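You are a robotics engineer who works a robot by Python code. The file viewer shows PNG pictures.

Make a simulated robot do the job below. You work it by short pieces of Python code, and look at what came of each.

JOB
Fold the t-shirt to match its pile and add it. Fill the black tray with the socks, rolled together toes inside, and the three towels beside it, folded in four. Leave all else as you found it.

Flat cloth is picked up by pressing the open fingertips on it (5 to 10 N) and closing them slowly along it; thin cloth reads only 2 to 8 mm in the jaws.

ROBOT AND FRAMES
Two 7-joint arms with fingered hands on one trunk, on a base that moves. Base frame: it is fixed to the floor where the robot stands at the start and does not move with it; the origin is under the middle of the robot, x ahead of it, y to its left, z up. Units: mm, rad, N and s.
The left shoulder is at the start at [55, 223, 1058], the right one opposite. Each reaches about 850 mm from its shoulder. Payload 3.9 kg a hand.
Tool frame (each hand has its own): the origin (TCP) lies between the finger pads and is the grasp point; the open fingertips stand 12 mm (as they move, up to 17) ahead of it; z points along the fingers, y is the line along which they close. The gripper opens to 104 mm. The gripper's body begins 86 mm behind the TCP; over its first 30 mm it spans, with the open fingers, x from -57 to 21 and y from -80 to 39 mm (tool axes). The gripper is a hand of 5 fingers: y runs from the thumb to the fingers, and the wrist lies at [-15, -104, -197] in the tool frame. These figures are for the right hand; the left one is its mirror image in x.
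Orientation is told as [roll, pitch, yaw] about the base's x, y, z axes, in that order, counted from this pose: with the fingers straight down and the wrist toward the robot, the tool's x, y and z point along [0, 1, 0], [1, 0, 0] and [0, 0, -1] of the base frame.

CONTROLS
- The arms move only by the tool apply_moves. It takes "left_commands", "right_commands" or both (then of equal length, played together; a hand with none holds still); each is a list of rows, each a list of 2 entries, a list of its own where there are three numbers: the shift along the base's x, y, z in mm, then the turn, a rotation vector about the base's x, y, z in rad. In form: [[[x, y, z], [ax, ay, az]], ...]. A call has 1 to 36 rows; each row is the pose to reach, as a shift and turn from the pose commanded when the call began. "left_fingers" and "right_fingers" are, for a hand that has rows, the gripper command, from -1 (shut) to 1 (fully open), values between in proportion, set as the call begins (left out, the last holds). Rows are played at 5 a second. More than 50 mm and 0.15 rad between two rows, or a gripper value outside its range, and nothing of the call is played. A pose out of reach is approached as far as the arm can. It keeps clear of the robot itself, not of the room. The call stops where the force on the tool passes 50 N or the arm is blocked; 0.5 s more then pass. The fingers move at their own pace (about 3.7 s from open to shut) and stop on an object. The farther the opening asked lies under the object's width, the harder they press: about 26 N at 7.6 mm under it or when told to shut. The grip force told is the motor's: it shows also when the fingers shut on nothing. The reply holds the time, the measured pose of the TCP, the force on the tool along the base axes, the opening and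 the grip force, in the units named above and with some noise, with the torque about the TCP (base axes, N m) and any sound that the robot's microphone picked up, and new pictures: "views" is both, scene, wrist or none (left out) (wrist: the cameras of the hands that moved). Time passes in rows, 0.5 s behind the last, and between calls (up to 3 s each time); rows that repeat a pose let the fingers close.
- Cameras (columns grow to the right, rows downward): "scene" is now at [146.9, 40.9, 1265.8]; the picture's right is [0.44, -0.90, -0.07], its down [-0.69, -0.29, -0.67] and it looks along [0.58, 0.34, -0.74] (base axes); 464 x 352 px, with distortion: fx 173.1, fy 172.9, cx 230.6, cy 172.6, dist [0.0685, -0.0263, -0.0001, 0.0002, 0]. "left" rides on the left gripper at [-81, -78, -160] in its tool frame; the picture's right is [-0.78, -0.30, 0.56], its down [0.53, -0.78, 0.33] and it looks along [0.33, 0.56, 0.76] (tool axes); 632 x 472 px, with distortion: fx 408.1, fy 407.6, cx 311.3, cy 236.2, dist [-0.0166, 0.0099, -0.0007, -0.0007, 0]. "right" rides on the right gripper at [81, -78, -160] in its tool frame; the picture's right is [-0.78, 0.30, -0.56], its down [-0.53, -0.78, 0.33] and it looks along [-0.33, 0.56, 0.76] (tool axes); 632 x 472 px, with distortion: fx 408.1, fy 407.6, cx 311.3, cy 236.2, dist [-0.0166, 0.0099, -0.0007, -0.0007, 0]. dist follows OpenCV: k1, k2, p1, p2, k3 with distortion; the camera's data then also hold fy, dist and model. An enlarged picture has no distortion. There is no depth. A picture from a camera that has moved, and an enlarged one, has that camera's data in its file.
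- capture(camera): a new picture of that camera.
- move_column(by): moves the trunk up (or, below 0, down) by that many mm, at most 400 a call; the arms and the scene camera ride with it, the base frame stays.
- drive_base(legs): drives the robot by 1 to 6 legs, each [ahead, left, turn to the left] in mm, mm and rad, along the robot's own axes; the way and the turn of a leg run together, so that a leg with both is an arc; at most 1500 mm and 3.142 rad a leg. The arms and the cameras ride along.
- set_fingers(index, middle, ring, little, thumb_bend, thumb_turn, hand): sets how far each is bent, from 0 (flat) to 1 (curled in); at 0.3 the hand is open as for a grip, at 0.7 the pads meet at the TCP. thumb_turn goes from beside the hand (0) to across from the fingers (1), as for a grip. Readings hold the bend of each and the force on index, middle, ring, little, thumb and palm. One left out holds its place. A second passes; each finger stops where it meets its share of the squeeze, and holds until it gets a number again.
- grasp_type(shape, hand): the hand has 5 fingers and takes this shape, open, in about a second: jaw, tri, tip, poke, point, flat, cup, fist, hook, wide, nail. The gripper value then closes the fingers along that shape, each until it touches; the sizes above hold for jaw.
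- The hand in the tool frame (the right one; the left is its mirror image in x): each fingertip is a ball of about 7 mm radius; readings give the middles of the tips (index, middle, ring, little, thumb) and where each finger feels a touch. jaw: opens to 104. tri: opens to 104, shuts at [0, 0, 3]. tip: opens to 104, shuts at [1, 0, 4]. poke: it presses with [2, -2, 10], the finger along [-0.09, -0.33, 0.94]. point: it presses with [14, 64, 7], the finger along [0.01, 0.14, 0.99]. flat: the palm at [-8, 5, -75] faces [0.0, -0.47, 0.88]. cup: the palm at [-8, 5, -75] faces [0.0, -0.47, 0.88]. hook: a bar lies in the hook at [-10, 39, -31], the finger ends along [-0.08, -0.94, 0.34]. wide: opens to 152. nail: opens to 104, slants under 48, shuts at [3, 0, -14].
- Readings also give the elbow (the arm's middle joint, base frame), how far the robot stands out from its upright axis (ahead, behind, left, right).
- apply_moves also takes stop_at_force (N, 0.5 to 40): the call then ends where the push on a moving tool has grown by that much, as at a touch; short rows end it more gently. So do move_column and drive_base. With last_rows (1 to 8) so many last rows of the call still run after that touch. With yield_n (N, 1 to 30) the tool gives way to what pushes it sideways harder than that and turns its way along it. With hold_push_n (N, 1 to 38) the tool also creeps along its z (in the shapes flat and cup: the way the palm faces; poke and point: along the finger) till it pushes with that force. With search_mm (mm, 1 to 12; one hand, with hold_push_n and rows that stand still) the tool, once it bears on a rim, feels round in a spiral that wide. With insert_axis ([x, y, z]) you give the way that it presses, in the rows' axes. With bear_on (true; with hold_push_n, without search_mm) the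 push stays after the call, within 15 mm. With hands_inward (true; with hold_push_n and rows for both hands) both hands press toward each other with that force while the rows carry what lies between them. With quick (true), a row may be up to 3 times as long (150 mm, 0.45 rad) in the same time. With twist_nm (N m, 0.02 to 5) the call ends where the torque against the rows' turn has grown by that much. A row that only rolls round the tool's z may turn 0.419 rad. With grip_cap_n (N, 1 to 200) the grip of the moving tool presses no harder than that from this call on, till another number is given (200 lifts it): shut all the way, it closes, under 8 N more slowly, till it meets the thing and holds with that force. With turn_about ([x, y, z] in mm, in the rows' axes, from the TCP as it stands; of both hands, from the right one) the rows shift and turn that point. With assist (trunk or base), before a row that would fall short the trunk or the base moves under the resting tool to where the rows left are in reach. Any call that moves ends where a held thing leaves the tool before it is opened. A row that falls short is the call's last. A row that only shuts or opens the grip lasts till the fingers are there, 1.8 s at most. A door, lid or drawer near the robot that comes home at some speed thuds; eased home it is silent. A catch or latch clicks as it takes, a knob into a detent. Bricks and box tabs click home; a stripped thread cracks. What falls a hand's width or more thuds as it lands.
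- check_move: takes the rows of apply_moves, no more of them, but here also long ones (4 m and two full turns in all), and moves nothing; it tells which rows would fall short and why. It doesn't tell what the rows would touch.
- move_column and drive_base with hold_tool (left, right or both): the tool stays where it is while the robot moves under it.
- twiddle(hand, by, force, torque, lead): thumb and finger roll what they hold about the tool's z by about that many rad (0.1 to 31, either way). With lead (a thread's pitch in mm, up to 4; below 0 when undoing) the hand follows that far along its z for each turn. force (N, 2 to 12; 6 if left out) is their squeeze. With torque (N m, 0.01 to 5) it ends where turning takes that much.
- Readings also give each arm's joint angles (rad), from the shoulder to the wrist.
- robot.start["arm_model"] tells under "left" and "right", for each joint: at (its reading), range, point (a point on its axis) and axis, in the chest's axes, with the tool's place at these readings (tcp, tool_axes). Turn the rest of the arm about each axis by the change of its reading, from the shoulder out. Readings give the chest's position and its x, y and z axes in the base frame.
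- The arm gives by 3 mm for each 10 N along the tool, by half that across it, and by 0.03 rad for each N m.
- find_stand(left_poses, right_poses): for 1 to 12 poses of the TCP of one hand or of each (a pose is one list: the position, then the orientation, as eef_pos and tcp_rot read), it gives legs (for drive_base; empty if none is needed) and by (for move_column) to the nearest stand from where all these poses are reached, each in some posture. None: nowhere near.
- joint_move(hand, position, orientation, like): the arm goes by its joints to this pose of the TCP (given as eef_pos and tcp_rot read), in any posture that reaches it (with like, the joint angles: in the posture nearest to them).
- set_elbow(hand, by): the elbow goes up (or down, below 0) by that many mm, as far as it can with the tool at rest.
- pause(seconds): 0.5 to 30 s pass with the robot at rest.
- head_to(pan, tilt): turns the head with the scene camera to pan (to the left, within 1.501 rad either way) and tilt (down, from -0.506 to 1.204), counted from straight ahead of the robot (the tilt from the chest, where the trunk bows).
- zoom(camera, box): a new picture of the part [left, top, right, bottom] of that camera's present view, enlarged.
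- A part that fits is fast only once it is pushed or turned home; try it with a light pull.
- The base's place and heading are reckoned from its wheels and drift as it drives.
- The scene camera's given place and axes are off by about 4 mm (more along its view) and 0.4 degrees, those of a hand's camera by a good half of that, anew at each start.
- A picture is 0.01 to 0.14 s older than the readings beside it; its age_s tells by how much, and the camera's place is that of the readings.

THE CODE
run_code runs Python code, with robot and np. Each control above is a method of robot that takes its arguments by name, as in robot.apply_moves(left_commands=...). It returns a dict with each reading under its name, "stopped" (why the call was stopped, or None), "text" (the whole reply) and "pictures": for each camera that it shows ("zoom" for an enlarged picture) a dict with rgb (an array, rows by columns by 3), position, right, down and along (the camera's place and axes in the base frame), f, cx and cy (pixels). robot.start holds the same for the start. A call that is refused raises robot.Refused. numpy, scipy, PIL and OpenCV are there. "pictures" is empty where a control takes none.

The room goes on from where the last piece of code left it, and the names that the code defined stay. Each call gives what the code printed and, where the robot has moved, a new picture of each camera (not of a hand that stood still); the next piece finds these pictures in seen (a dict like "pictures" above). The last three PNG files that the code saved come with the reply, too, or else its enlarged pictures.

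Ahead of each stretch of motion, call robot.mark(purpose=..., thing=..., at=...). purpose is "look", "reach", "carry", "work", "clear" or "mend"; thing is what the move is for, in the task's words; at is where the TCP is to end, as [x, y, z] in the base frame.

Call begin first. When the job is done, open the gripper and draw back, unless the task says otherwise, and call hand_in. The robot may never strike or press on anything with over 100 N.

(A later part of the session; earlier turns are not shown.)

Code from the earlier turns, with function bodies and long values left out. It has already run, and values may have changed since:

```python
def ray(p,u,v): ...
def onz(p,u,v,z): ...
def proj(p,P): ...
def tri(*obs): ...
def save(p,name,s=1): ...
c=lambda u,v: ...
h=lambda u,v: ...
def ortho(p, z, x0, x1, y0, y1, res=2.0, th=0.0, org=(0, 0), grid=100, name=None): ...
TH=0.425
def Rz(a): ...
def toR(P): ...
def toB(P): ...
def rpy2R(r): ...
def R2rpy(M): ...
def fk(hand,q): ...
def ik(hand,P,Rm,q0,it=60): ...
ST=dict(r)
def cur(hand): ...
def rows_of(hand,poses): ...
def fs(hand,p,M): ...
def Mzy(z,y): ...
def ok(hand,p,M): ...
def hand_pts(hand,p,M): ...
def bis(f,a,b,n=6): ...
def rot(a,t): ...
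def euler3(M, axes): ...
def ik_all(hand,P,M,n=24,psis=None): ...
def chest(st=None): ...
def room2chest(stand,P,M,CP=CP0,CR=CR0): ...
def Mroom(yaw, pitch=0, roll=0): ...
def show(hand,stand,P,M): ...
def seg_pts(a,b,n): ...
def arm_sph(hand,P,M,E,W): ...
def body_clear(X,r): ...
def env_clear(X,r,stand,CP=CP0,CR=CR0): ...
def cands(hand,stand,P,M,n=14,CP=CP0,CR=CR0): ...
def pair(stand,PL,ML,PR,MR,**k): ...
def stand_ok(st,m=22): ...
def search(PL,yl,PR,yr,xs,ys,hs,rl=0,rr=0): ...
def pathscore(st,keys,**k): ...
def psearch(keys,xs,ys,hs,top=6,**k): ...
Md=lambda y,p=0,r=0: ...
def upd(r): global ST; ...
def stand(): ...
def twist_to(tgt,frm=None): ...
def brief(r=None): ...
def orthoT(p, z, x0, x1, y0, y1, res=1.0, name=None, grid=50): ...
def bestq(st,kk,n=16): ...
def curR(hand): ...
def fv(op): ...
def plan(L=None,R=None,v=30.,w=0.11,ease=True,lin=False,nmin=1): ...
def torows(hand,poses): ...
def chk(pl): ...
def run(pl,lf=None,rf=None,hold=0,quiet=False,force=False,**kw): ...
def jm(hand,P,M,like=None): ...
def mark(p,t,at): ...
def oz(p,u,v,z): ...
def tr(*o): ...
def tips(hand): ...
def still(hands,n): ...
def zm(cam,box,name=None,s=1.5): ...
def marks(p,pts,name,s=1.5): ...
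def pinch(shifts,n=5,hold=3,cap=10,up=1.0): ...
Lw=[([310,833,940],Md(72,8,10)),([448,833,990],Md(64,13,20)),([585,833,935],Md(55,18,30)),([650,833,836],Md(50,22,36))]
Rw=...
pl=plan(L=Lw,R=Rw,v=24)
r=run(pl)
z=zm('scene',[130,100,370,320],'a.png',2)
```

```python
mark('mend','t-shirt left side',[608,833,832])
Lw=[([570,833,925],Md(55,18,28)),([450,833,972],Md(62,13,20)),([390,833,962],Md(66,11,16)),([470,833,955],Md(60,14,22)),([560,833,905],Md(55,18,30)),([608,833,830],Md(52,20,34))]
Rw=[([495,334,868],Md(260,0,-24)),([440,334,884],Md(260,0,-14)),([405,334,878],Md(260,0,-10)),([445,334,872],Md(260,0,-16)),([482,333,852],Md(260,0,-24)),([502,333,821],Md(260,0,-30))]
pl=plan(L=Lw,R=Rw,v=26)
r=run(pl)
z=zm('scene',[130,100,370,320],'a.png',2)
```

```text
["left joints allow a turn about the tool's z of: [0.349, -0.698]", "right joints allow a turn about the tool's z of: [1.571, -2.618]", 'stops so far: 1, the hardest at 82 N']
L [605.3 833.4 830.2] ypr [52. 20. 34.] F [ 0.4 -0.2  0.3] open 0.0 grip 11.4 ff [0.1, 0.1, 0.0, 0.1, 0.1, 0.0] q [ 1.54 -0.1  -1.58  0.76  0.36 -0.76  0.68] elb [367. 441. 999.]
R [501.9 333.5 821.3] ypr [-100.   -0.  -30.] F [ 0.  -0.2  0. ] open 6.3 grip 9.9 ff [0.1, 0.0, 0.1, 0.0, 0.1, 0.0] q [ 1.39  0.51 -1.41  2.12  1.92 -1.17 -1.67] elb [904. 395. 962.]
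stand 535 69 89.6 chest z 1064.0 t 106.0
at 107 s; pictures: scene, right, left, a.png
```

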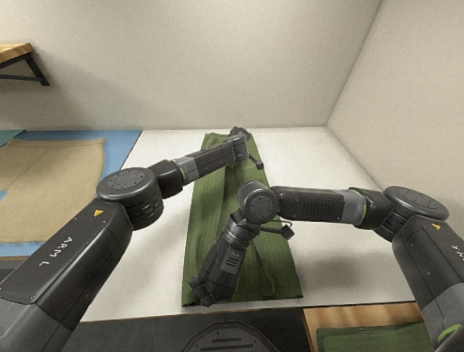

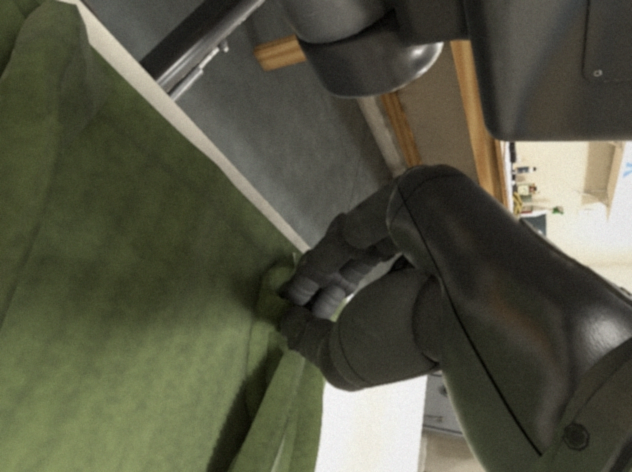

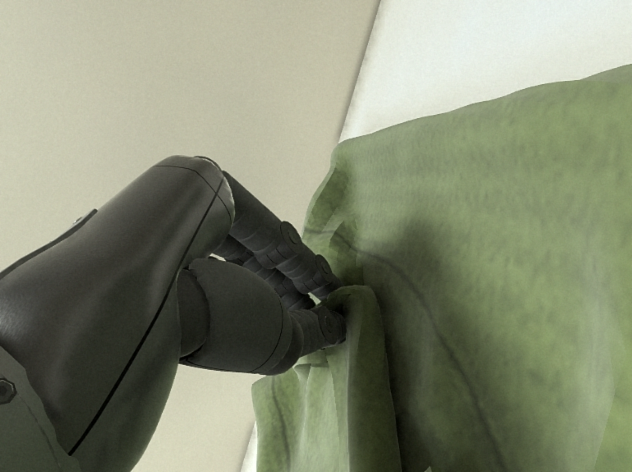

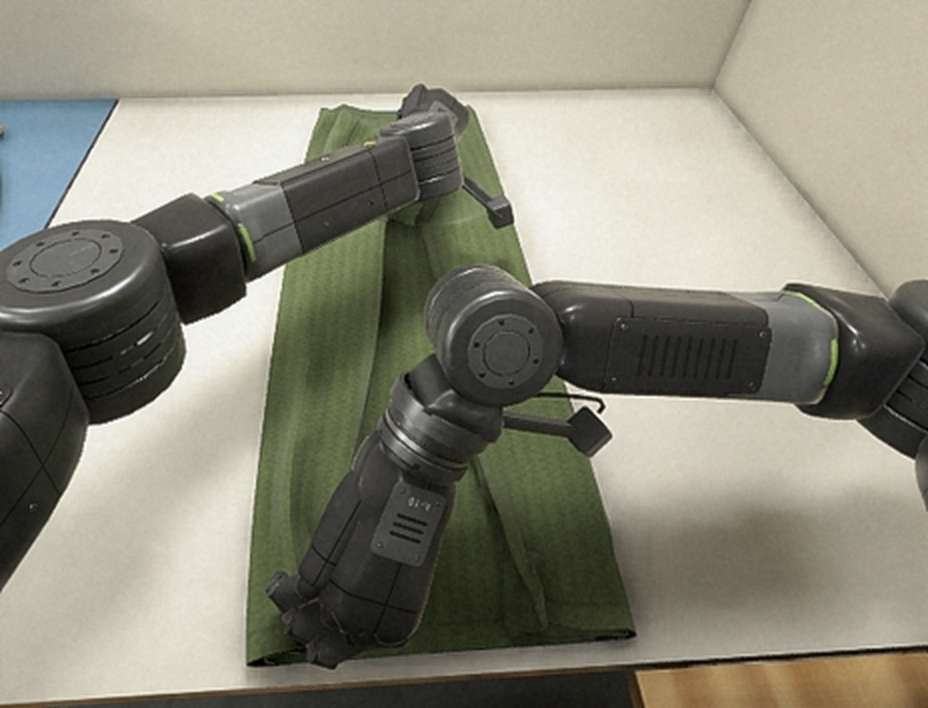

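```python
print([oz(z,u/2,v/2,806) for u,v in [(247,663),(260,440),(285,270),(305,165),(320,110)]])
def release(hands,op=24,wait=4,up=45,d=None,quiet=True):
    pl={}
    for k in hands:
        p,M=curR(k); dd=np.array(d[k] if d else [0,0,0.],float)
        pl[k]=[(p,M)]*wait+[(p+dd*f+[0,0,up*f],M) for f in (0.15,0.5,1)]
    return run(pl,lf=op if 'left' in hands else None,rf=op if 'right' in hands else None,quiet=quiet)
mark('clear','t-shirt left side',[502,333,866])
r=release(['left','right'])
mark('reach','t-shirt shoulders',[740,700,940])
pl=plan(L=[([520,790,925],Md(55,15,22)),([450,750,950],Md(60,8,8)),([410,730,950],Md(65,5,0))],
        R=[([570,400,915],Md(225,0,-15)),([690,560,945],Md(165,3,0)),([760,730,950],Md(115,5,0))],v=40)
r=run(pl,lf=38,rf=38)
z=zm('scene',[150,110,330,320],'a.png',2)
orthoT(z,806,380,780,270,1030,res=0.8,name='c.png');
```

```text
[array([446.8, 304.5, 806. ]), array([437.4, 459.3, 806. ]), array([441.9, 654. , 806. ]), array([452.2, 841.2, 806. ]), array([466.4, 974.8, 806. ])]
["left joints allow a turn about the tool's z of: [1.222, -2.094]", "right joints allow a turn about the tool's z of: [2.269, -1.047]", 'stops so far: 1, the hardest at 82 N']
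L [409.  729.9 950.9] ypr [65.  5.  0.] F [0.2 0.5 0.3] open 37.7 grip 0.0 ff [0.0, 0.0, 0.0, 0.0, 0.0, 0.0] q [ 1.73  0.6  -1.31  1.4   1.25 -1.14  0.39] elb [ 148.  406. 1065.]
R [759.6 730.9 949.6] ypr [115.   5.   0.] F [ 0.2 -0.2 -0.2] open 37.7 grip 0.0 ff [0.0, 0.0, 0.1, 0.0, 0.0, 0.0] q [ 1.86  0.76 -1.52  1.35  1.52 -1.    0.17] elb [ 972.  365. 1092.]
stand 535 69 89.6 chest z 1064.5 t 115.3
at 115 s; pictures: scene, right, left, a.png, c.png
```

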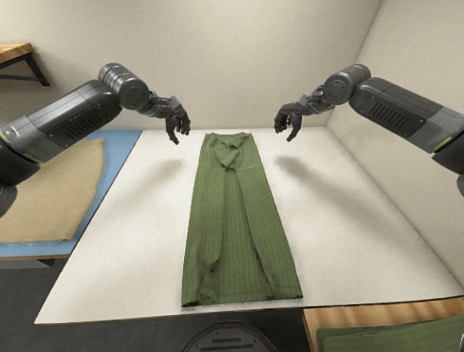

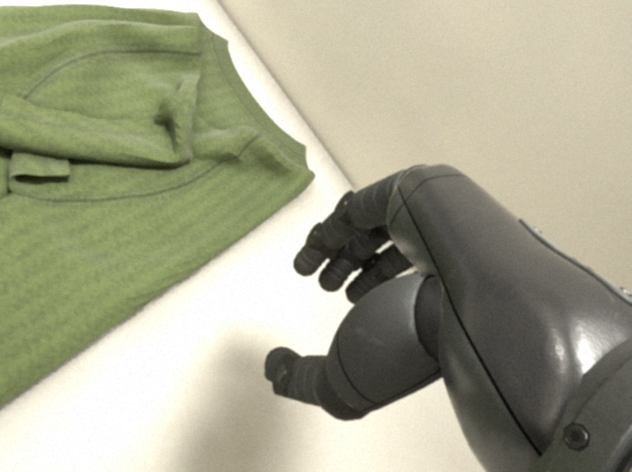

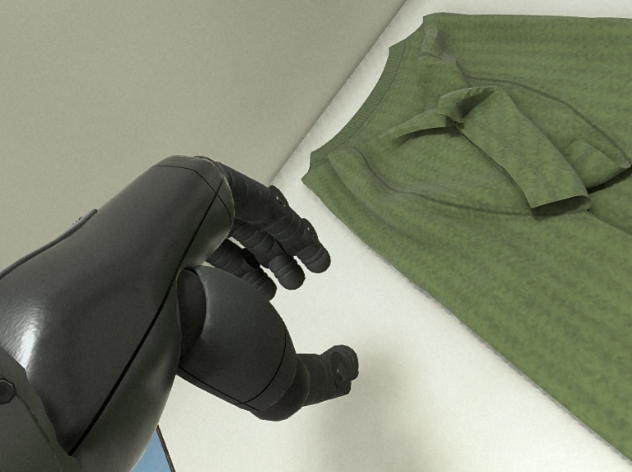

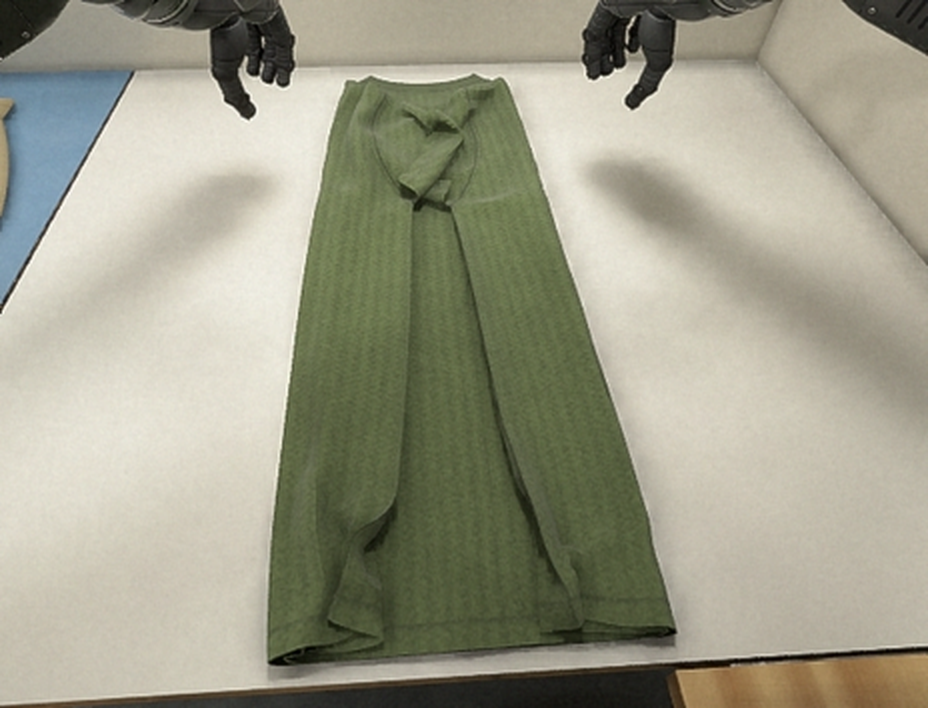

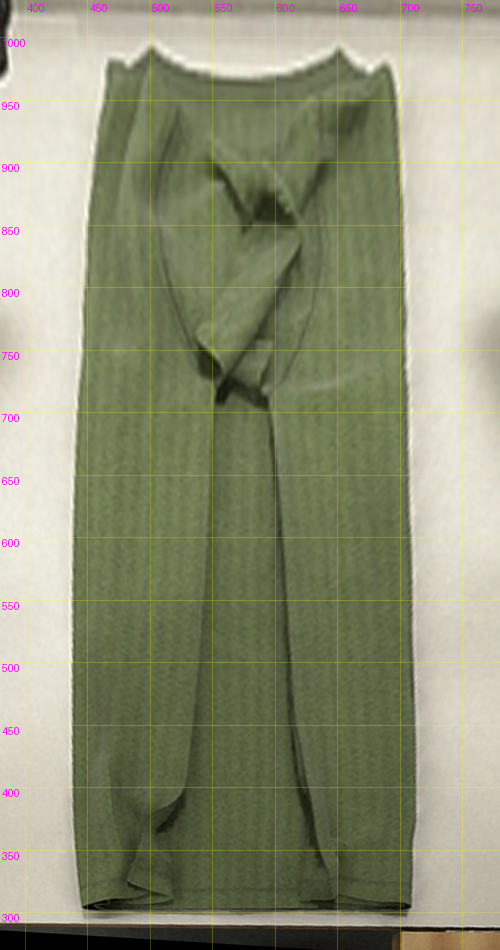

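```python
ZL=zm('left',[290,0,632,250],'a.png',1.6)
ZR=zm('right',[0,0,330,240],'b.png',1.6)
ZS=zm('scene',[195,122,275,182],'c.png',2)
```

```text
at 115 s; pictures: a.png, b.png, c.png
```

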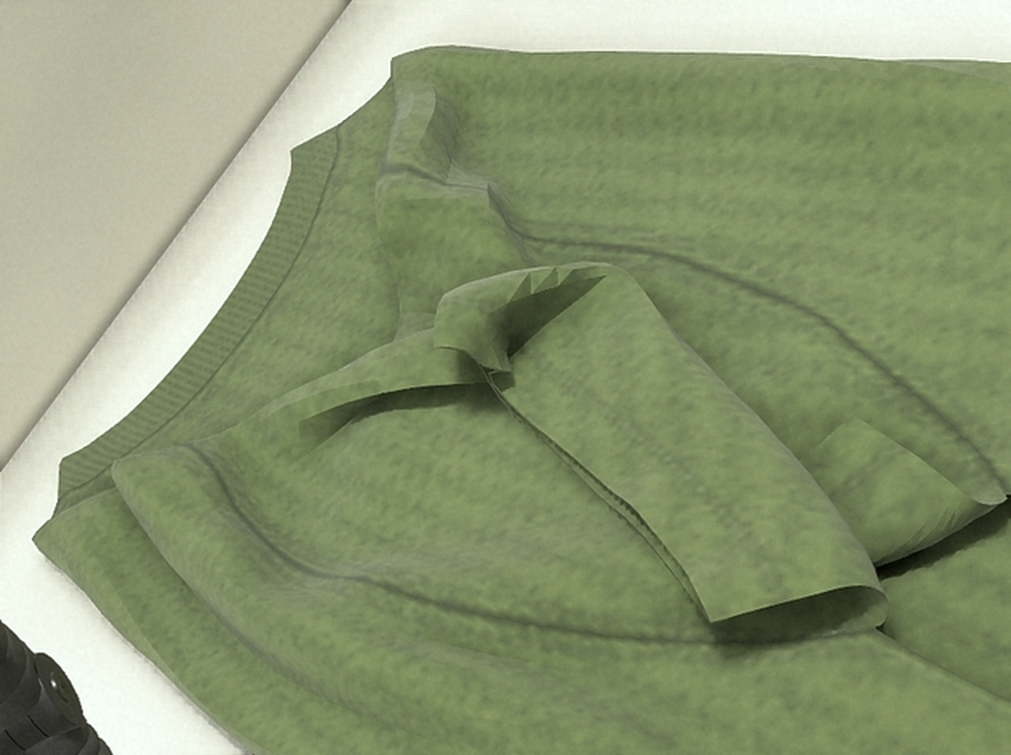

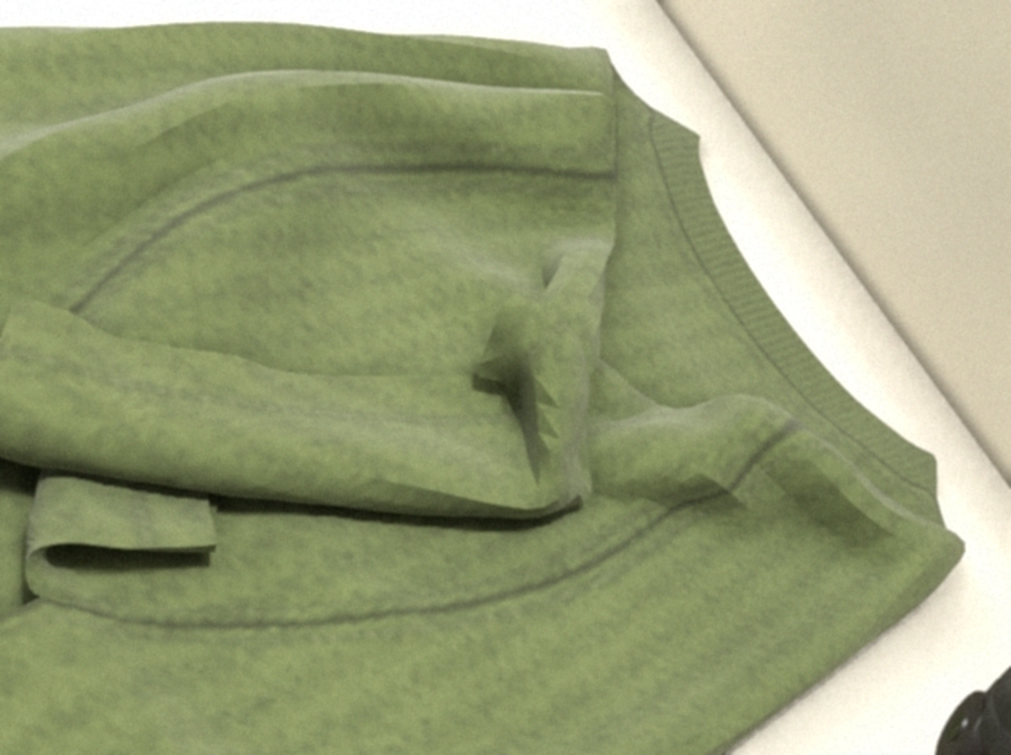

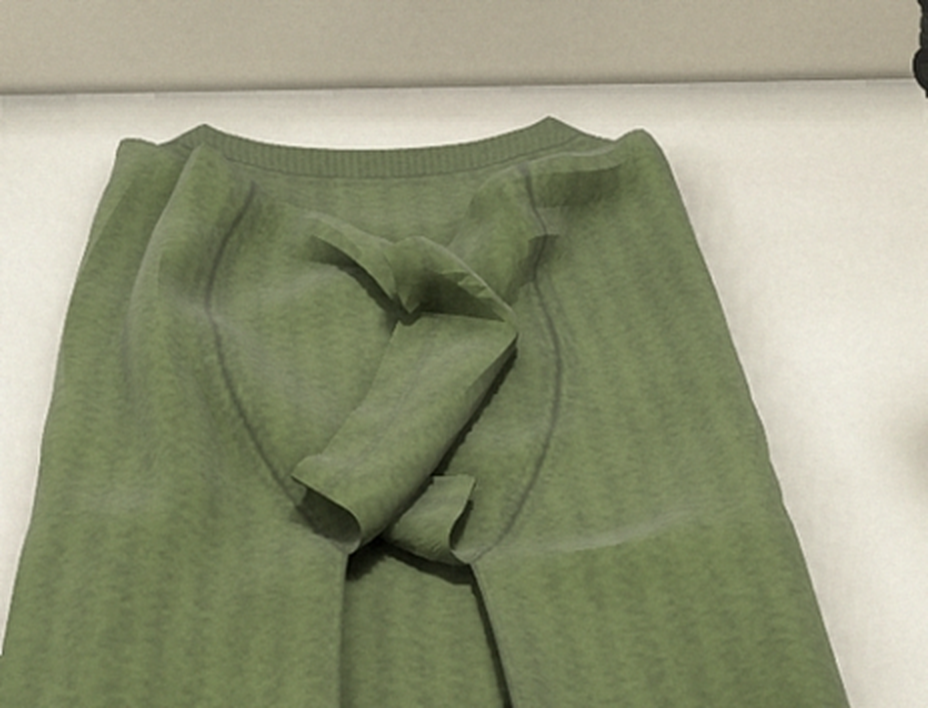

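```python
s=1.6
print('tip',tr((ZL,511/s,372/s),(ZR,473/s,378/s),(ZS,410/2,312/2)))
print('nose',tr((ZL,610/s,266/s),(ZR,535/s,512/s),(ZS,514/2,325/2)))
print('Lsh',tr((ZL,33/s,539/s),(ZR,606/s,50/s)),'Rsh',tr((ZL,393/s,59/s),(ZR,962/s,540/s)))
print('collarL',tr((ZL,62/s,458/s),(ZR,698/s,134/s)),'collarR',tr((ZL,291/s,151/s),(ZR,935/s,457/s)))
print('ridge',tr((ZL,113/s,461/s),(ZR,602/s,93/s)))
print('low',tr((ZL,711/s,621/s),(ZR,16/s,303/s)))
```

```text
tip (array([581.8, 825.3, 824.4]), [1.1, 2.5, 1.5])
nose (array([620.7, 819.7, 821.3]), [3.2, 4.6, 2.2])
Lsh (array([469.1, 973. , 807.5]), [1.5, 1.5]) Rsh (array([688.6, 963.2, 813.4]), [1.3, 1.3])
collarL (array([503.1, 995.7, 801.1]), [1.9, 1.9]) collarR (array([654.1, 996.1, 800. ]), [1.5, 1.5])
ridge (array([504.7, 931.8, 831.2]), [2.9, 2.9])
low (array([537.9, 734.9, 826.3]), [0.7, 0.7])
at 115 s; pictures: none, as the robot has not moved
```

```python
mark('mend','t-shirt sleeve',[590,831,829])
MR=Md(150,4,-22)
r=run(plan(R=[([640,790,915],Md(138,4,-14)),([591,818,865],MR),([590,831,829],MR)],v=24),rf=36,quiet=True)
r=run(still(['right'],9),rf=0,force=True)
r=run(plan(R=[([600,831,858],MR),([640,834,866],Md(152,-6,-20)),([672,838,834],Md(155,-12,-20))],v=16))
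ZS=zm('scene',[195,122,275,182],'c.png',1.5)
```

```text
["right joints allow a turn about the tool's z of: [0.0, -0.175]", 'stops so far: 1, the hardest at 82 N']
L [408.5 730.1 950.4] ypr [65.  5.  0.] F [0.1 0.3 0. ] open 37.7 grip 0.0 ff [0.0, 0.0, 0.0, 0.1, 0.0, 0.0] q [ 1.73  0.6  -1.31  1.4   1.25 -1.14  0.39] elb [ 148.  406. 1064.]
R [590.6 830.8 829.4] ypr [150.   4. -22.] F [-0.7  0.1  0.5] open 0.0 grip 10.1 ff [0.1, 0.0, 0.0, 0.0, 0.0, 0.0] q [ 1.62  0.15 -1.48  0.66  1.57 -0.74 -0.72] elb [ 790.  443. 1027.]
stand 535 70 89.6 chest z 1064.0 t 122.5
['right hand would fall short: row 6, 7, 8, 9 (row 6: the arm is stretched; short by 7.0 mm and 0.017 rad; the last pose is in reach with the trunk moved by -50.0 mm; with assist the robot looks for a place from which the rows are in reach)']
Traceback (most recent call last):
  File "code50", line 6, in <module>
    r=run(plan(R=[([600,831,858],MR),([640,834,866],Md(152,-6,-20)),([672,838,834],Md(155,-12,-20))],v=16))
  File "code18", line 44, in run
    print(c_); raise RuntimeError('would fall short')
               ^^^^^^^^^^^^^^^^^^^^^^^^^^^^^^^^^^^^^^
RuntimeError: would fall short
at 123 s; pictures: scene, right
```

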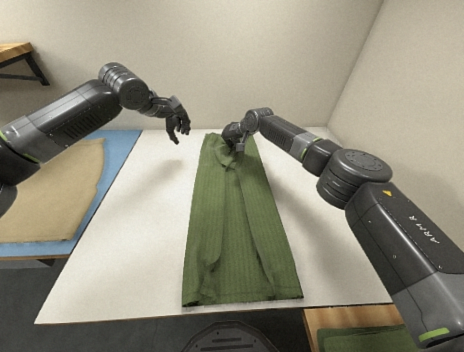

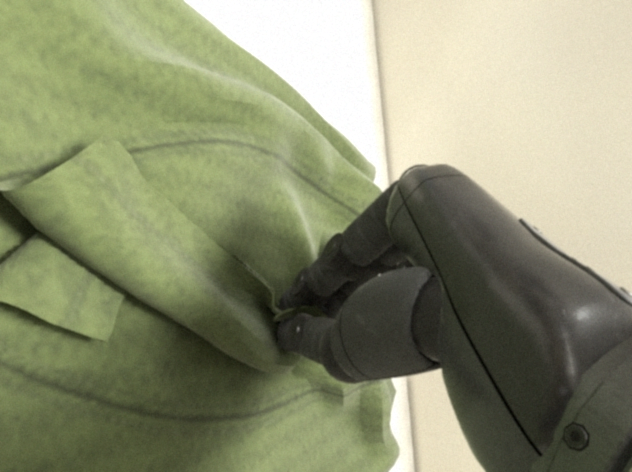

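```python
mark('mend','t-shirt sleeve',[664,832,832])
MR=Md(150,2,-24)
r=run(plan(R=[([600,831,855],MR),([636,832,862],MR),([664,832,832],MR)],v=16),quiet=True)
mark('clear','t-shirt sleeve',[670,820,890])
r=release(['right'],op=30,up=60,d={'right':[8,-12,0]},quiet=False)
ZS=zm('scene',[195,122,275,182],'c.png',1.5)
```

```text
["right joints allow a turn about the tool's z of: [2.269, -0.349]", 'stops so far: 1, the hardest at 82 N']
L [408.7 730.1 950.2] ypr [65.  5.  0.] F [ 0.   0.3 -0.1] open 37.7 grip 0.1 ff [0.0, 0.0, 0.0, 0.0, 0.0, 0.0] q [ 1.73  0.6  -1.31  1.4   1.25 -1.14  0.39] elb [ 148.  406. 1065.]
R [672.9 819.9 892.4] ypr [150.   2. -24.] F [-0.6  0.5 -0.2] open 31.1 grip 0.1 ff [0.0, 0.0, 0.0, 0.1, 0.0, 0.0] q [ 1.73  0.38 -1.5   0.89  1.6  -0.84 -0.7 ] elb [ 863.  428. 1061.]
stand 535 69 89.6 chest z 1064.3 t 127.5
at 128 s; pictures: scene, right, c.png
```

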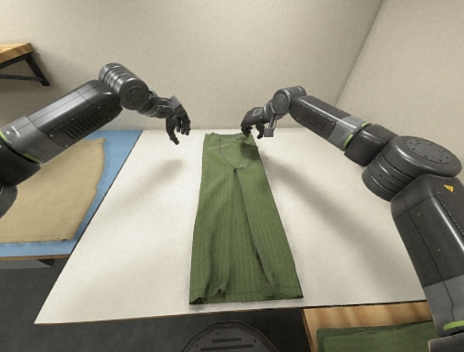

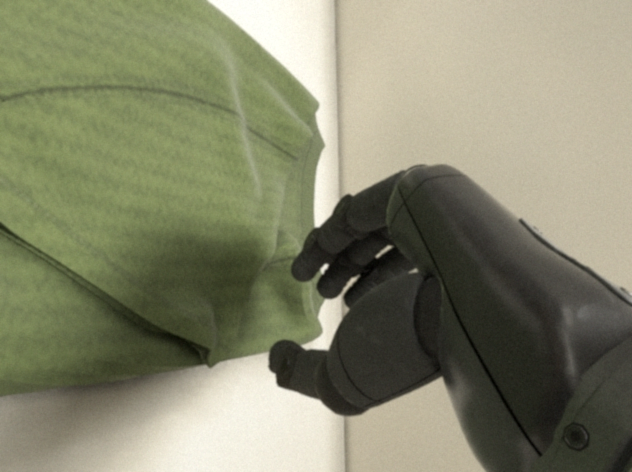

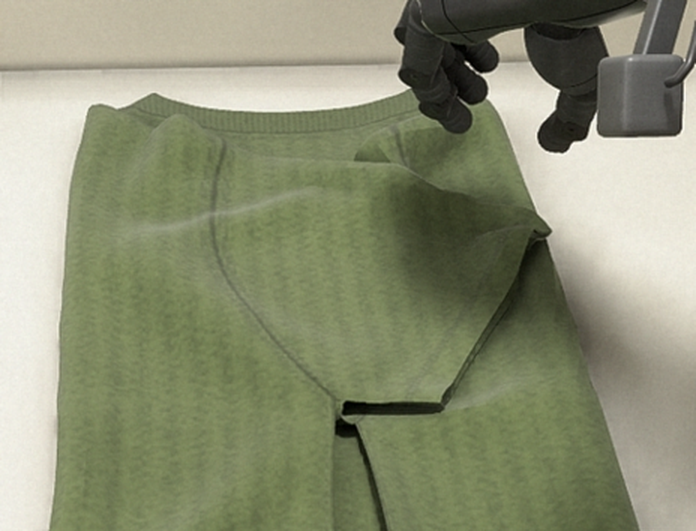

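```python
z=zm('scene',[150,110,330,320],'a.png',2)
orthoT(z,806,380,780,270,1030,res=0.8,name='c.png');
```

```text
at 128 s; pictures: a.png, c.png
```

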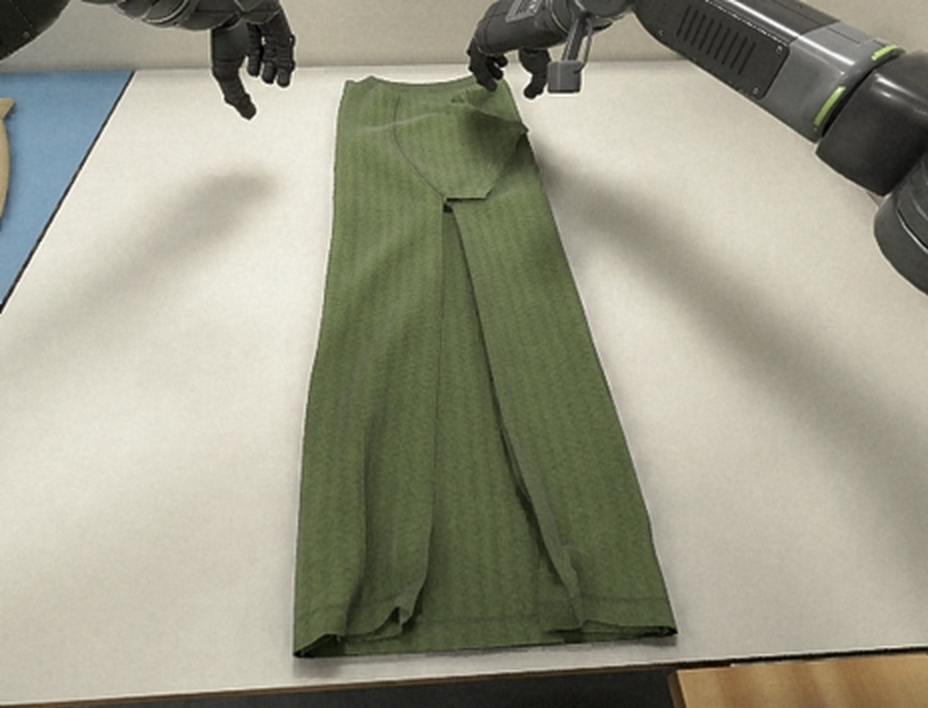

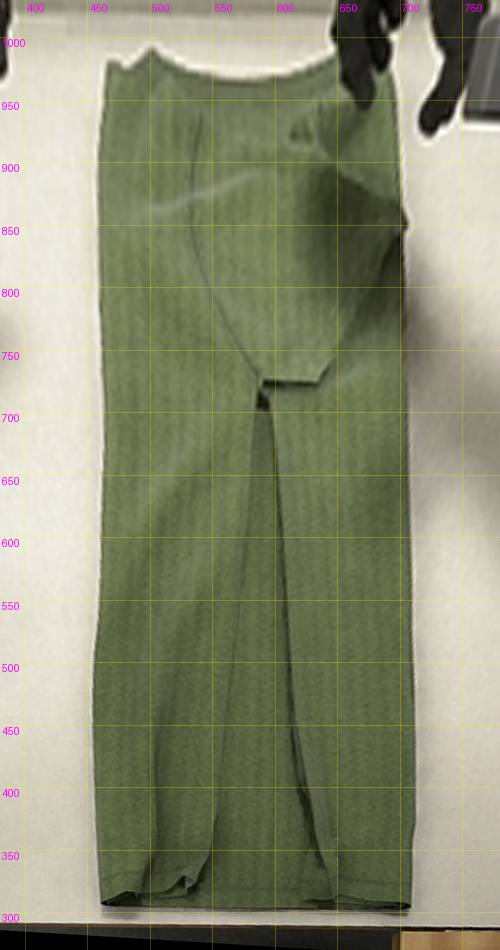

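```python
mark('mend','t-shirt side folds',[530,810,830])
upd(robot.grasp_type(shape='flat',hand='left'));upd(robot.grasp_type(shape='point',hand='right'))
print(ST['left_fingertips'],ST['right_fingertips'])
def tcp_for(hand,tip_i,P,M):
    t=np.array(ST[hand+'_fingertips'])[tip_i]
    if t.ndim>1: t=t.mean(0)
    return np.array(P,float)-M@t
for p_ in [0,8,14]:
    M=Md(88,p_,0); T=tcp_for('left',1,[520,925,812.5],M); print(p_,T,(T+np.array(ST['left_fingertips'])@M.T).round(0).tolist(),[(round(x[0]),round(x[1],1)) for x in cands('left',stand(),T,M)[:1]])
for p_ in [15,25,30]:
    M=Md(100,p_,-8); T=tcp_for('right',0,[662,930,812.5],M); print(p_,T,(T+np.array(ST['right_fingertips'])@M.T).round(0).tolist(),[(round(x[0]),round(x[1],1)) for x in cands('right',stand(),T,M)[:1]])
```

```text
[[-11.5, 95.7, -24.9], [10.0, 105.9, -18.4], [32.4, 98.0, -23.9], [55.4, 76.1, -36.7], [-40.8, 57.4, -46.9]] [[14.0, 64.9, -1.7], [-10.1, -8.0, -54.9], [-24.3, -11.7, -57.0], [-37.9, -9.9, -61.0], [19.0, 33.5, -26.8]]
0 [526.3  818.82 794.1 ] [[541.0, 914.0, 819.0], [520.0, 925.0, 812.0], [497.0, 918.0, 818.0], [474.0, 897.0, 831.0], [569.0, 875.0, 841.0]] [(41, np.float64(0.6))]
8 [526.42 822.4  779.54] [[541.0, 913.0, 818.0], [520.0, 925.0, 812.0], [497.0, 917.0, 817.0], [474.0, 895.0, 826.0], [569.0, 871.0, 834.0]] [(75, np.float64(1.5))]
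14 [526.56 826.41 769.03] [[541.0, 913.0, 816.0], [520.0, 925.0, 812.0], [497.0, 917.0, 816.0], [473.0, 893.0, 823.0], [569.0, 869.0, 828.0]] [(50, np.float64(1.2))]
15 [686.78 870.64 795.96] [[662.0, 930.0, 812.0], [693.0, 849.0, 848.0], [707.0, 847.0, 851.0], [720.0, 850.0, 857.0], [660.0, 893.0, 828.0]] [(75, np.float64(1.2))]
25 [686.12 874.41 785.31] [[662.0, 930.0, 812.0], [694.0, 844.0, 832.0], [708.0, 842.0, 835.0], [721.0, 843.0, 841.0], [660.0, 890.0, 821.0]] [(35, np.float64(1.2))]
30 [685.67 876.97 780.28] [[662.0, 930.0, 812.0], [694.0, 843.0, 825.0], [709.0, 840.0, 826.0], [721.0, 841.0, 832.0], [661.0, 890.0, 818.0]] [(14, np.float64(1.2))]
at 130 s; pictures: scene, right, left
```

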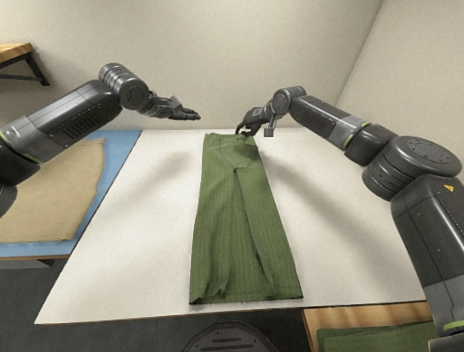

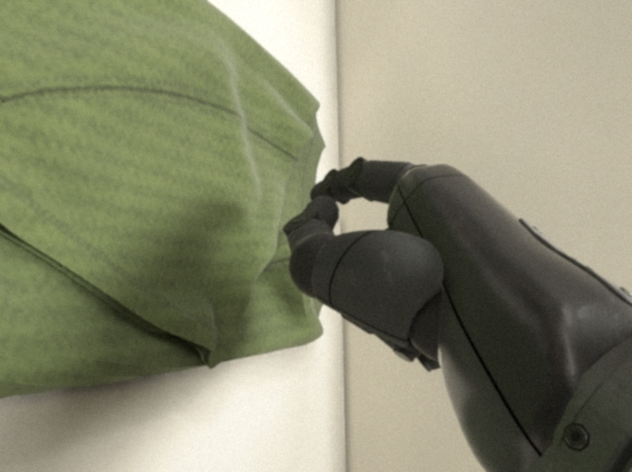

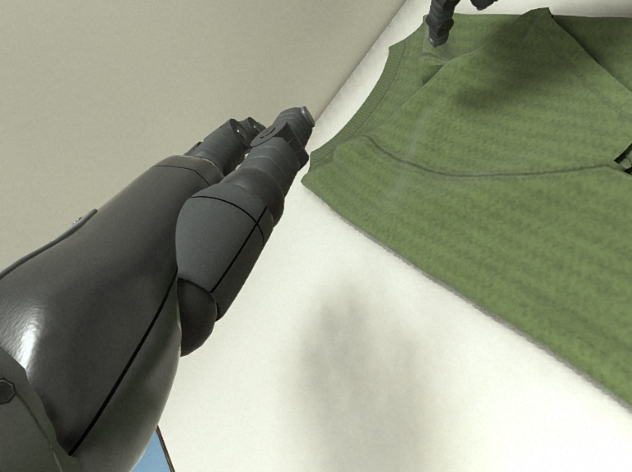

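```python
ML=Md(88,8,0);MR=Md(100,10,-6)
TL=lambda x,y,z_:tcp_for('left',1,[x,y,z_],ML)
TR=lambda x,y,z_:tcp_for('right',0,[x,y,z_],MR)
mark('mend','t-shirt side folds',TL(522,905,814))
r=run(plan(L=[(TL(515,895,870),ML),(TL(522,905,830),ML)],R=[(TR(655,925,862),MR),(TR(657,932,830),MR)],v=24),quiet=True)
r=run(plan(L=[(TL(522,905,814),ML)],R=[(TR(657,932,812.5),MR)],v=5))
mark('mend','t-shirt side folds',TL(478,905,813))
r=run(plan(L=[(TL(478,905,813),ML)],R=[(TR(689,932,812.5),MR)],v=5))
z=zm('scene',[150,110,330,320],'a.png',1.5)
```

```text
["left joints allow a turn about the tool's z of: [0.873, -0.698]", "right joints allow a turn about the tool's z of: [0.524, 0.0]", 'stops so far: 1, the hardest at 82 N']
L [528.6 802.7 780.4] ypr [88.  8. -0.] F [ 0.2  0.2 -0.3] open 95.8 grip 0.1 ff [0.1, 0.2, 0.1, 0.0, 0.0, 0.0] q [ 1.53  0.09 -1.51  0.87  0.75 -0.96  1.01] elb [308. 445. 996.]
R [681.8 873.9 803. ] ypr [100.  10.  -6.] F [-0.7  0.3  0.2] open 95.8 grip 0.0 ff [0.0, 0.0, 0.1, 0.1, 0.1, 0.0] q [ 1.61  0.11 -1.58  0.44  1.22 -0.66  0.3 ] elb [ 777.  443. 1019.]
stand 535 70 89.6 chest z 1063.8 t 135.1
["left joints allow a turn about the tool's z of: [1.047, -0.873]", "right joints allow a turn about the tool's z of: [0.524, 0.0]", 'stops so far: 1, the hardest at 82 N']
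L [484.6 802.6 780.4] ypr [88.  8. -0.] F [ 0.7 -0.3  0.2] open 95.8 grip 0.0 ff [0.0, 0.0, 0.0, 0.0, 0.0, 0.0] q [ 1.52  0.21 -1.49  0.98  0.75 -0.95  0.97] elb [266. 440. 993.]
R [712.7 874.  803.1] ypr [100.  10.  -6.] F [-0.4 -0.5  0.4] open 0.0 grip 0.0 ff [0.1, 0.0, 0.0, 0.0, 0.0, 0.0] q [ 1.62  0.18 -1.65  0.48  1.32 -0.64  0.26] elb [ 799.  442. 1023.]
stand 535 69 89.6 chest z 1063.8 t 138.0
at 138 s; pictures: scene, right, left, a.png
```

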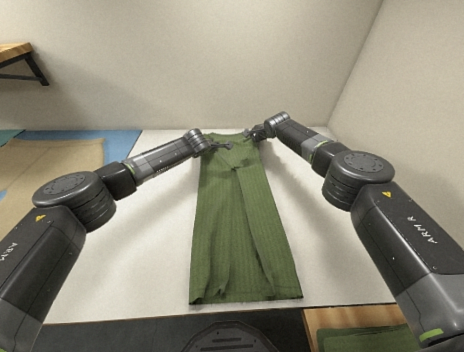

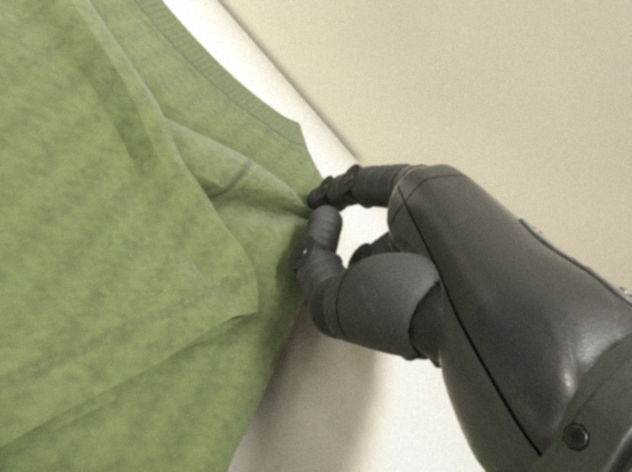

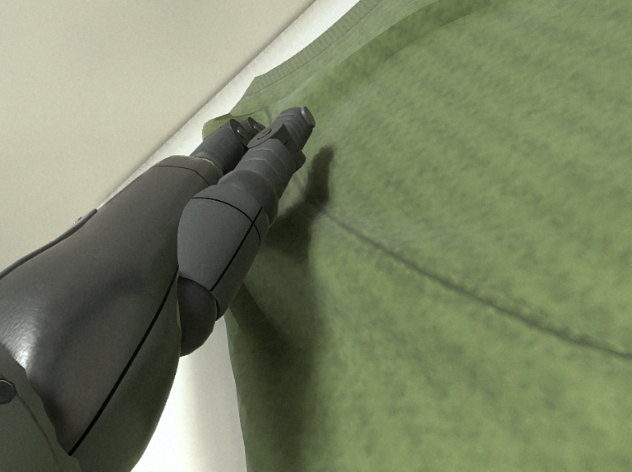

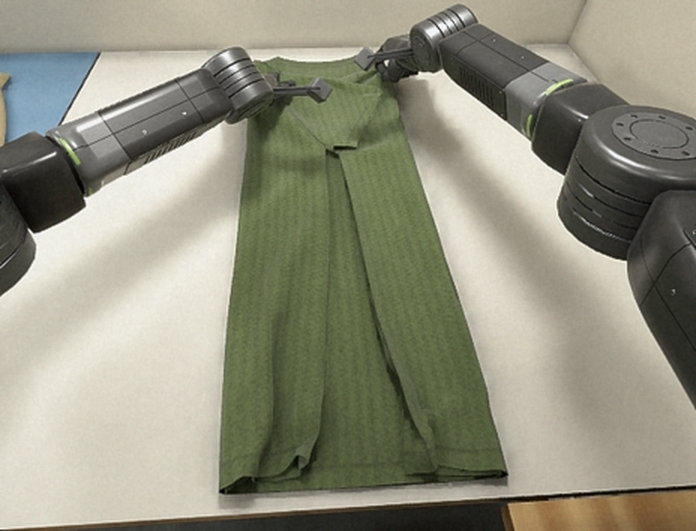

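```python
p1,_=curR('left');p2,_=curR('right')
ML0,MR0=ML,MR
ML=Md(55,8,0);MR=Md(135,8,-4)
mark('mend','t-shirt side folds',TL(520,590,850))
r=run(plan(L=[(p1+[0,-10,45],ML0),(TL(520,600,860),ML)],R=[(p2+[0,-10,45],MR0),(TR(665,600,860),MR)],v=36))
z=zm('scene',[150,110,330,320],'a.png',1.5)
orthoT(z,806,380,780,270,1030,res=0.8,name='c.png');
```

```text
STOPPED stopped in row 12 (right hand): the arm was blocked (forearm on something outside); the commanded pose is now the measured one
["left joints allow a turn about the tool's z of: [3.84, -1.92]", "right joints allow a turn about the tool's z of: [2.618, -3.142]", 'the right forearm leant on something, up to 14 N', 'stops so far: 2, the hardest at 82 N', 'stopped in row 12 (right hand): the arm was blocked (forearm on something outside); the commanded pose is now the measured one']
L [469.3 535.6 826.6] ypr [57.  8.  0.] F [ 0.6 -0.1 -0.2] open 95.8 grip 0.1 ff [0.1, 0.1, 0.1, 0.0, 0.0, 0.1] q [ 1.5   0.81 -1.5   2.2   0.75 -1.08  0.99] elb [  91.  359. 1007.]
R [717.1 591.1 853.8] ypr [133.   8.  -5.] F [-0.6  0.2 -0.1] open 95.8 grip 0.1 ff [0.0, 0.0, 0.1, 0.0, 0.0, 0.0] q [ 1.73  1.05 -1.66  1.99  1.25 -0.74  0.28] elb [1035.  295. 1059.]
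stand 535 69 89.6 chest z 1065.1 t 141.4
at 141 s; pictures: scene, right, left, a.png, c.png
```

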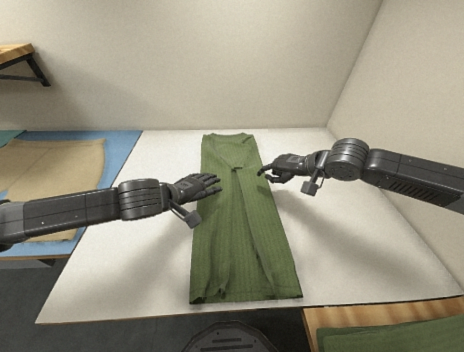

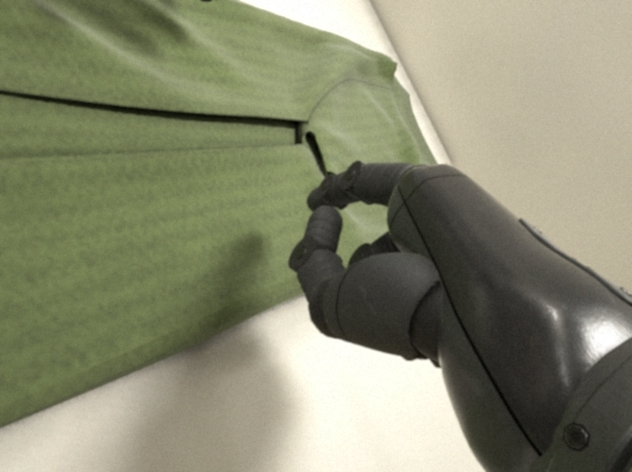

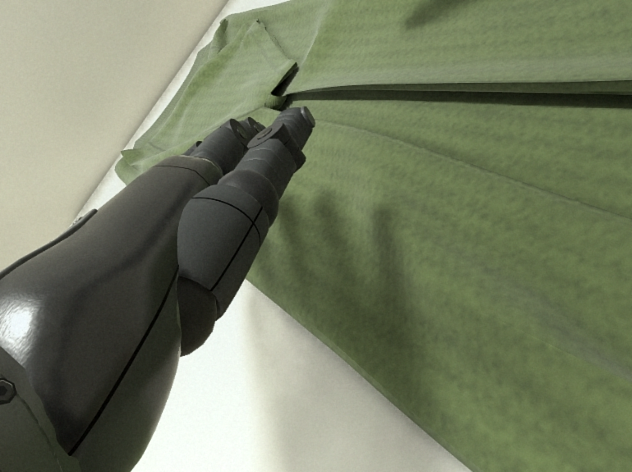

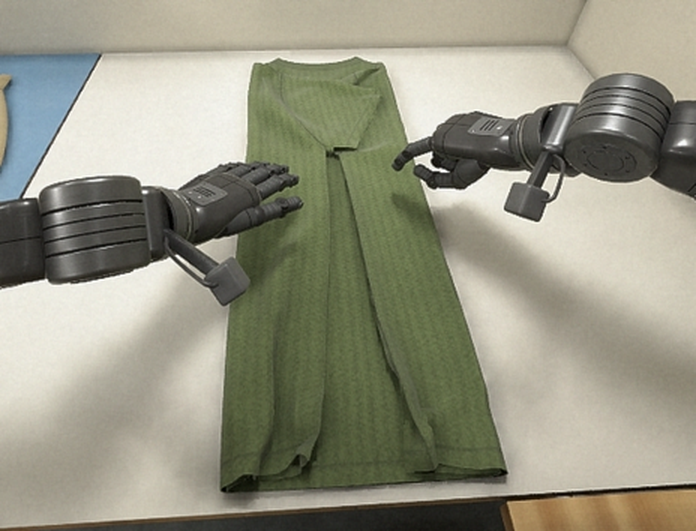

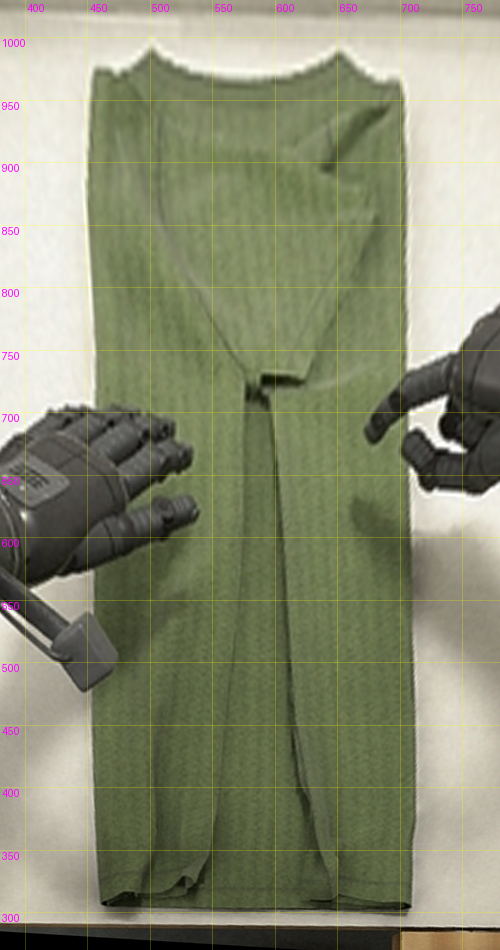

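```python
BOX={'table':([150,287,780],[1085,1040,801]),'shelf':([693,-745,780],[1085,287,803]),'pile':([700,-30,800],[1060,255,830]),
     'tray':([715,-320,800],[1065,-60,860]),'upper':([745,-740,1105],[1085,-252,1131]),'blue':([-900,425,780],[150,1040,803]),'lshelf':([-900,780,1090],[-125,1040,1180])}
def env_d(X,r):
    out={'wallX':(1078-X[:,0]-r).min(),'wallY':(1022-X[:,1]-r).min()}
    for k,(a,b) in BOX.items():
        d=np.linalg.norm(np.maximum(np.maximum(np.array(a)-X,X-np.array(b)),0),axis=1)-r
        out[k]=d.min()
    return out
def predict(pl,verbose=True):
    CPc,CRc=chest();res={};SP={}
    for k,x in pl.items():
        q=np.array(ST[k+'_joint angles']);worst={};SP[k]=[]
        for i,(p,M) in enumerate(x):
            pc=CRc.T@(toB(p)-CPc);Mc=CRc.T@Rz(TH)@M
            q,e=ik(k,pc,Mc,q,it=15)
            t_,Mm,pts,_=fk(k,q)
            X,r=arm_sph(k,pc,Mc,pts[3],pts[5]);r=r.copy();r[:12]=np.r_[[55]*6,[48]*6]
            Xr=toR(X@CRc.T+CPc);SP[k].append((Xr,r))
            sel=list(range(1,14))+[16]
            for n_,d in env_d(Xr[sel],r[sel]).items():
                if d<worst.get(n_,(999,))[0]: worst[n_]=(round(d),i)
        res[k]={n_:v for n_,v in worst.items() if v[0]<60}
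        if verbose: print('pred',k,res[k],'elbow end',Xr[5].round(),'q',q.round(2))
    return res
_run=run
def run(pl,minclear=20,**kw):
    if not kw.get('force'):
        res=predict(pl,verbose=False)
        bad={k:{n_:v for n_,v in d.items() if v[0]<minclear} for k,d in res.items()}
        if any(bad.values()): print(res); raise RuntimeError('too close')
    return _run(pl,**kw)
MR=Md(105,6,-4)
pl=plan(L=[(TL(520,600,845),ML),(TL(520,600,826),ML)],R=[(TR(650,650,850),MR),(TR(650,660,826),MR)],v=24)
predict(pl)
```

```text
pred left {} elbow end [ 87. 350. 988.] q [ 1.41  0.83 -1.55  2.25  0.63 -1.04  1.01]
pred right {'wallX': (-8, 0)} elbow end [ 986.  356. 1039.] q [ 1.65  0.81 -1.65  2.01  0.76 -1.13  1.12]
at 141 s; pictures: none, as the robot has not moved
```

```python
mark('mend','t-shirt side folds',TL(480,600,813))
r=_run(pl,quiet=True)
r=run(plan(L=[(TL(520,600,813),ML)],R=[(TR(650,660,811.5),MR)],v=5),quiet=True)
r=run(plan(L=[(TL(480,600,812.5),ML)],R=[(TR(660,660,811.5),MR)],v=5))
z=zm('scene',[150,110,330,320])
orthoT(z,806,380,780,270,1030,res=0.8,name='c.png');
```

```text
["left joints allow a turn about the tool's z of: [3.84, -1.92]", "right joints allow a turn about the tool's z of: [2.094, -3.665]", 'stops so far: 2, the hardest at 82 N']
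L [431.4 509.8 778. ] ypr [55.  8. -0.] F [0.1 0.4 0.6] open 95.8 grip 0.0 ff [0.1, 0.0, 0.0, 0.0, 0.0, 0.0] q [ 1.39  0.96 -1.57  2.26  0.63 -0.93  0.95] elb [ 57. 317. 992.]
R [689.7 602.3 805.9] ypr [105.   6.  -4.] F [-0.6  0.2  0. ] open 95.8 grip 0.1 ff [0.1, 0.1, 0.1, 0.0, 0.0, 0.1] q [ 1.61  0.84 -1.66  2.01  0.73 -1.09  1.1 ] elb [ 993.  345. 1032.]
stand 535 70 89.6 chest z 1065.4 t 148.6
at 149 s; pictures: scene, right, left, c.png
```

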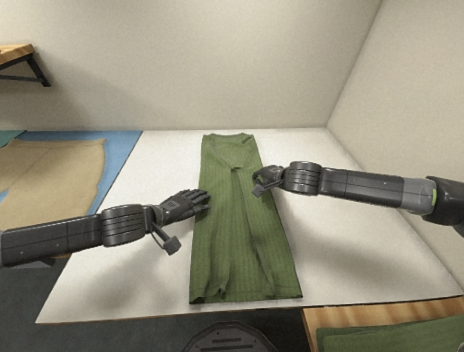

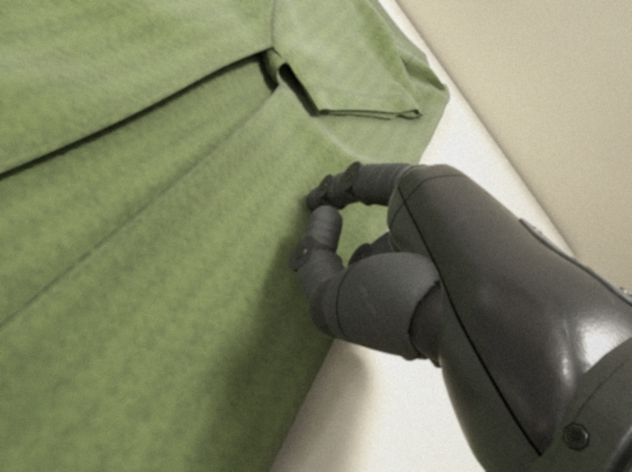

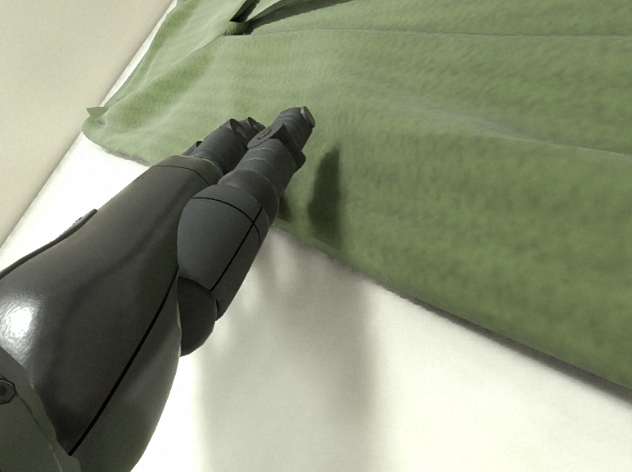

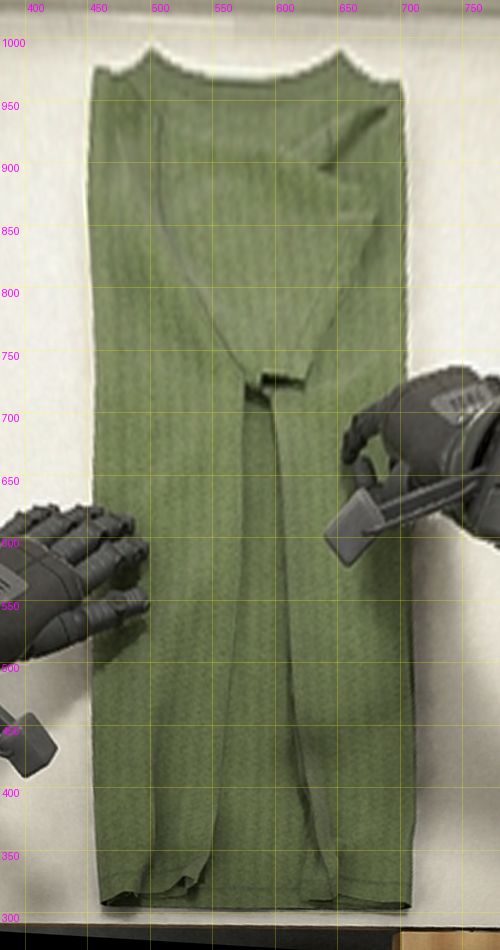

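```python
A,B=seen['left'],seen['right']
print([oz(A,u,v,805) for u,v in [(632,403),(480,325),(400,284),(275,223),(140,163)]])
print([oz(B,u,v,805) for u,v in [(270,470),(330,342),(425,152),(448,98)]])
print(tips('left'))
```

```text
[array([455.2, 394.2, 805. ]), array([456.2, 431.9, 805. ]), array([457. , 462.4, 805. ]), array([457.7, 541. , 805. ]), array([455. , 747.8, 805. ])]
[array([711.6, 540.1, 805. ]), array([709.4, 602.1, 805. ]), array([707.8, 816.4, 805. ]), array([702.6, 945.6, 805. ])]
[[493.2 577.8 816.3]
 [480.7 599.6 812.7]
 [458.6 605.  815.6]
 [426.6 598.8 824.5]
 [492.7 527.7 832.6]]
at 149 s; pictures: none, as the robot has not moved
```

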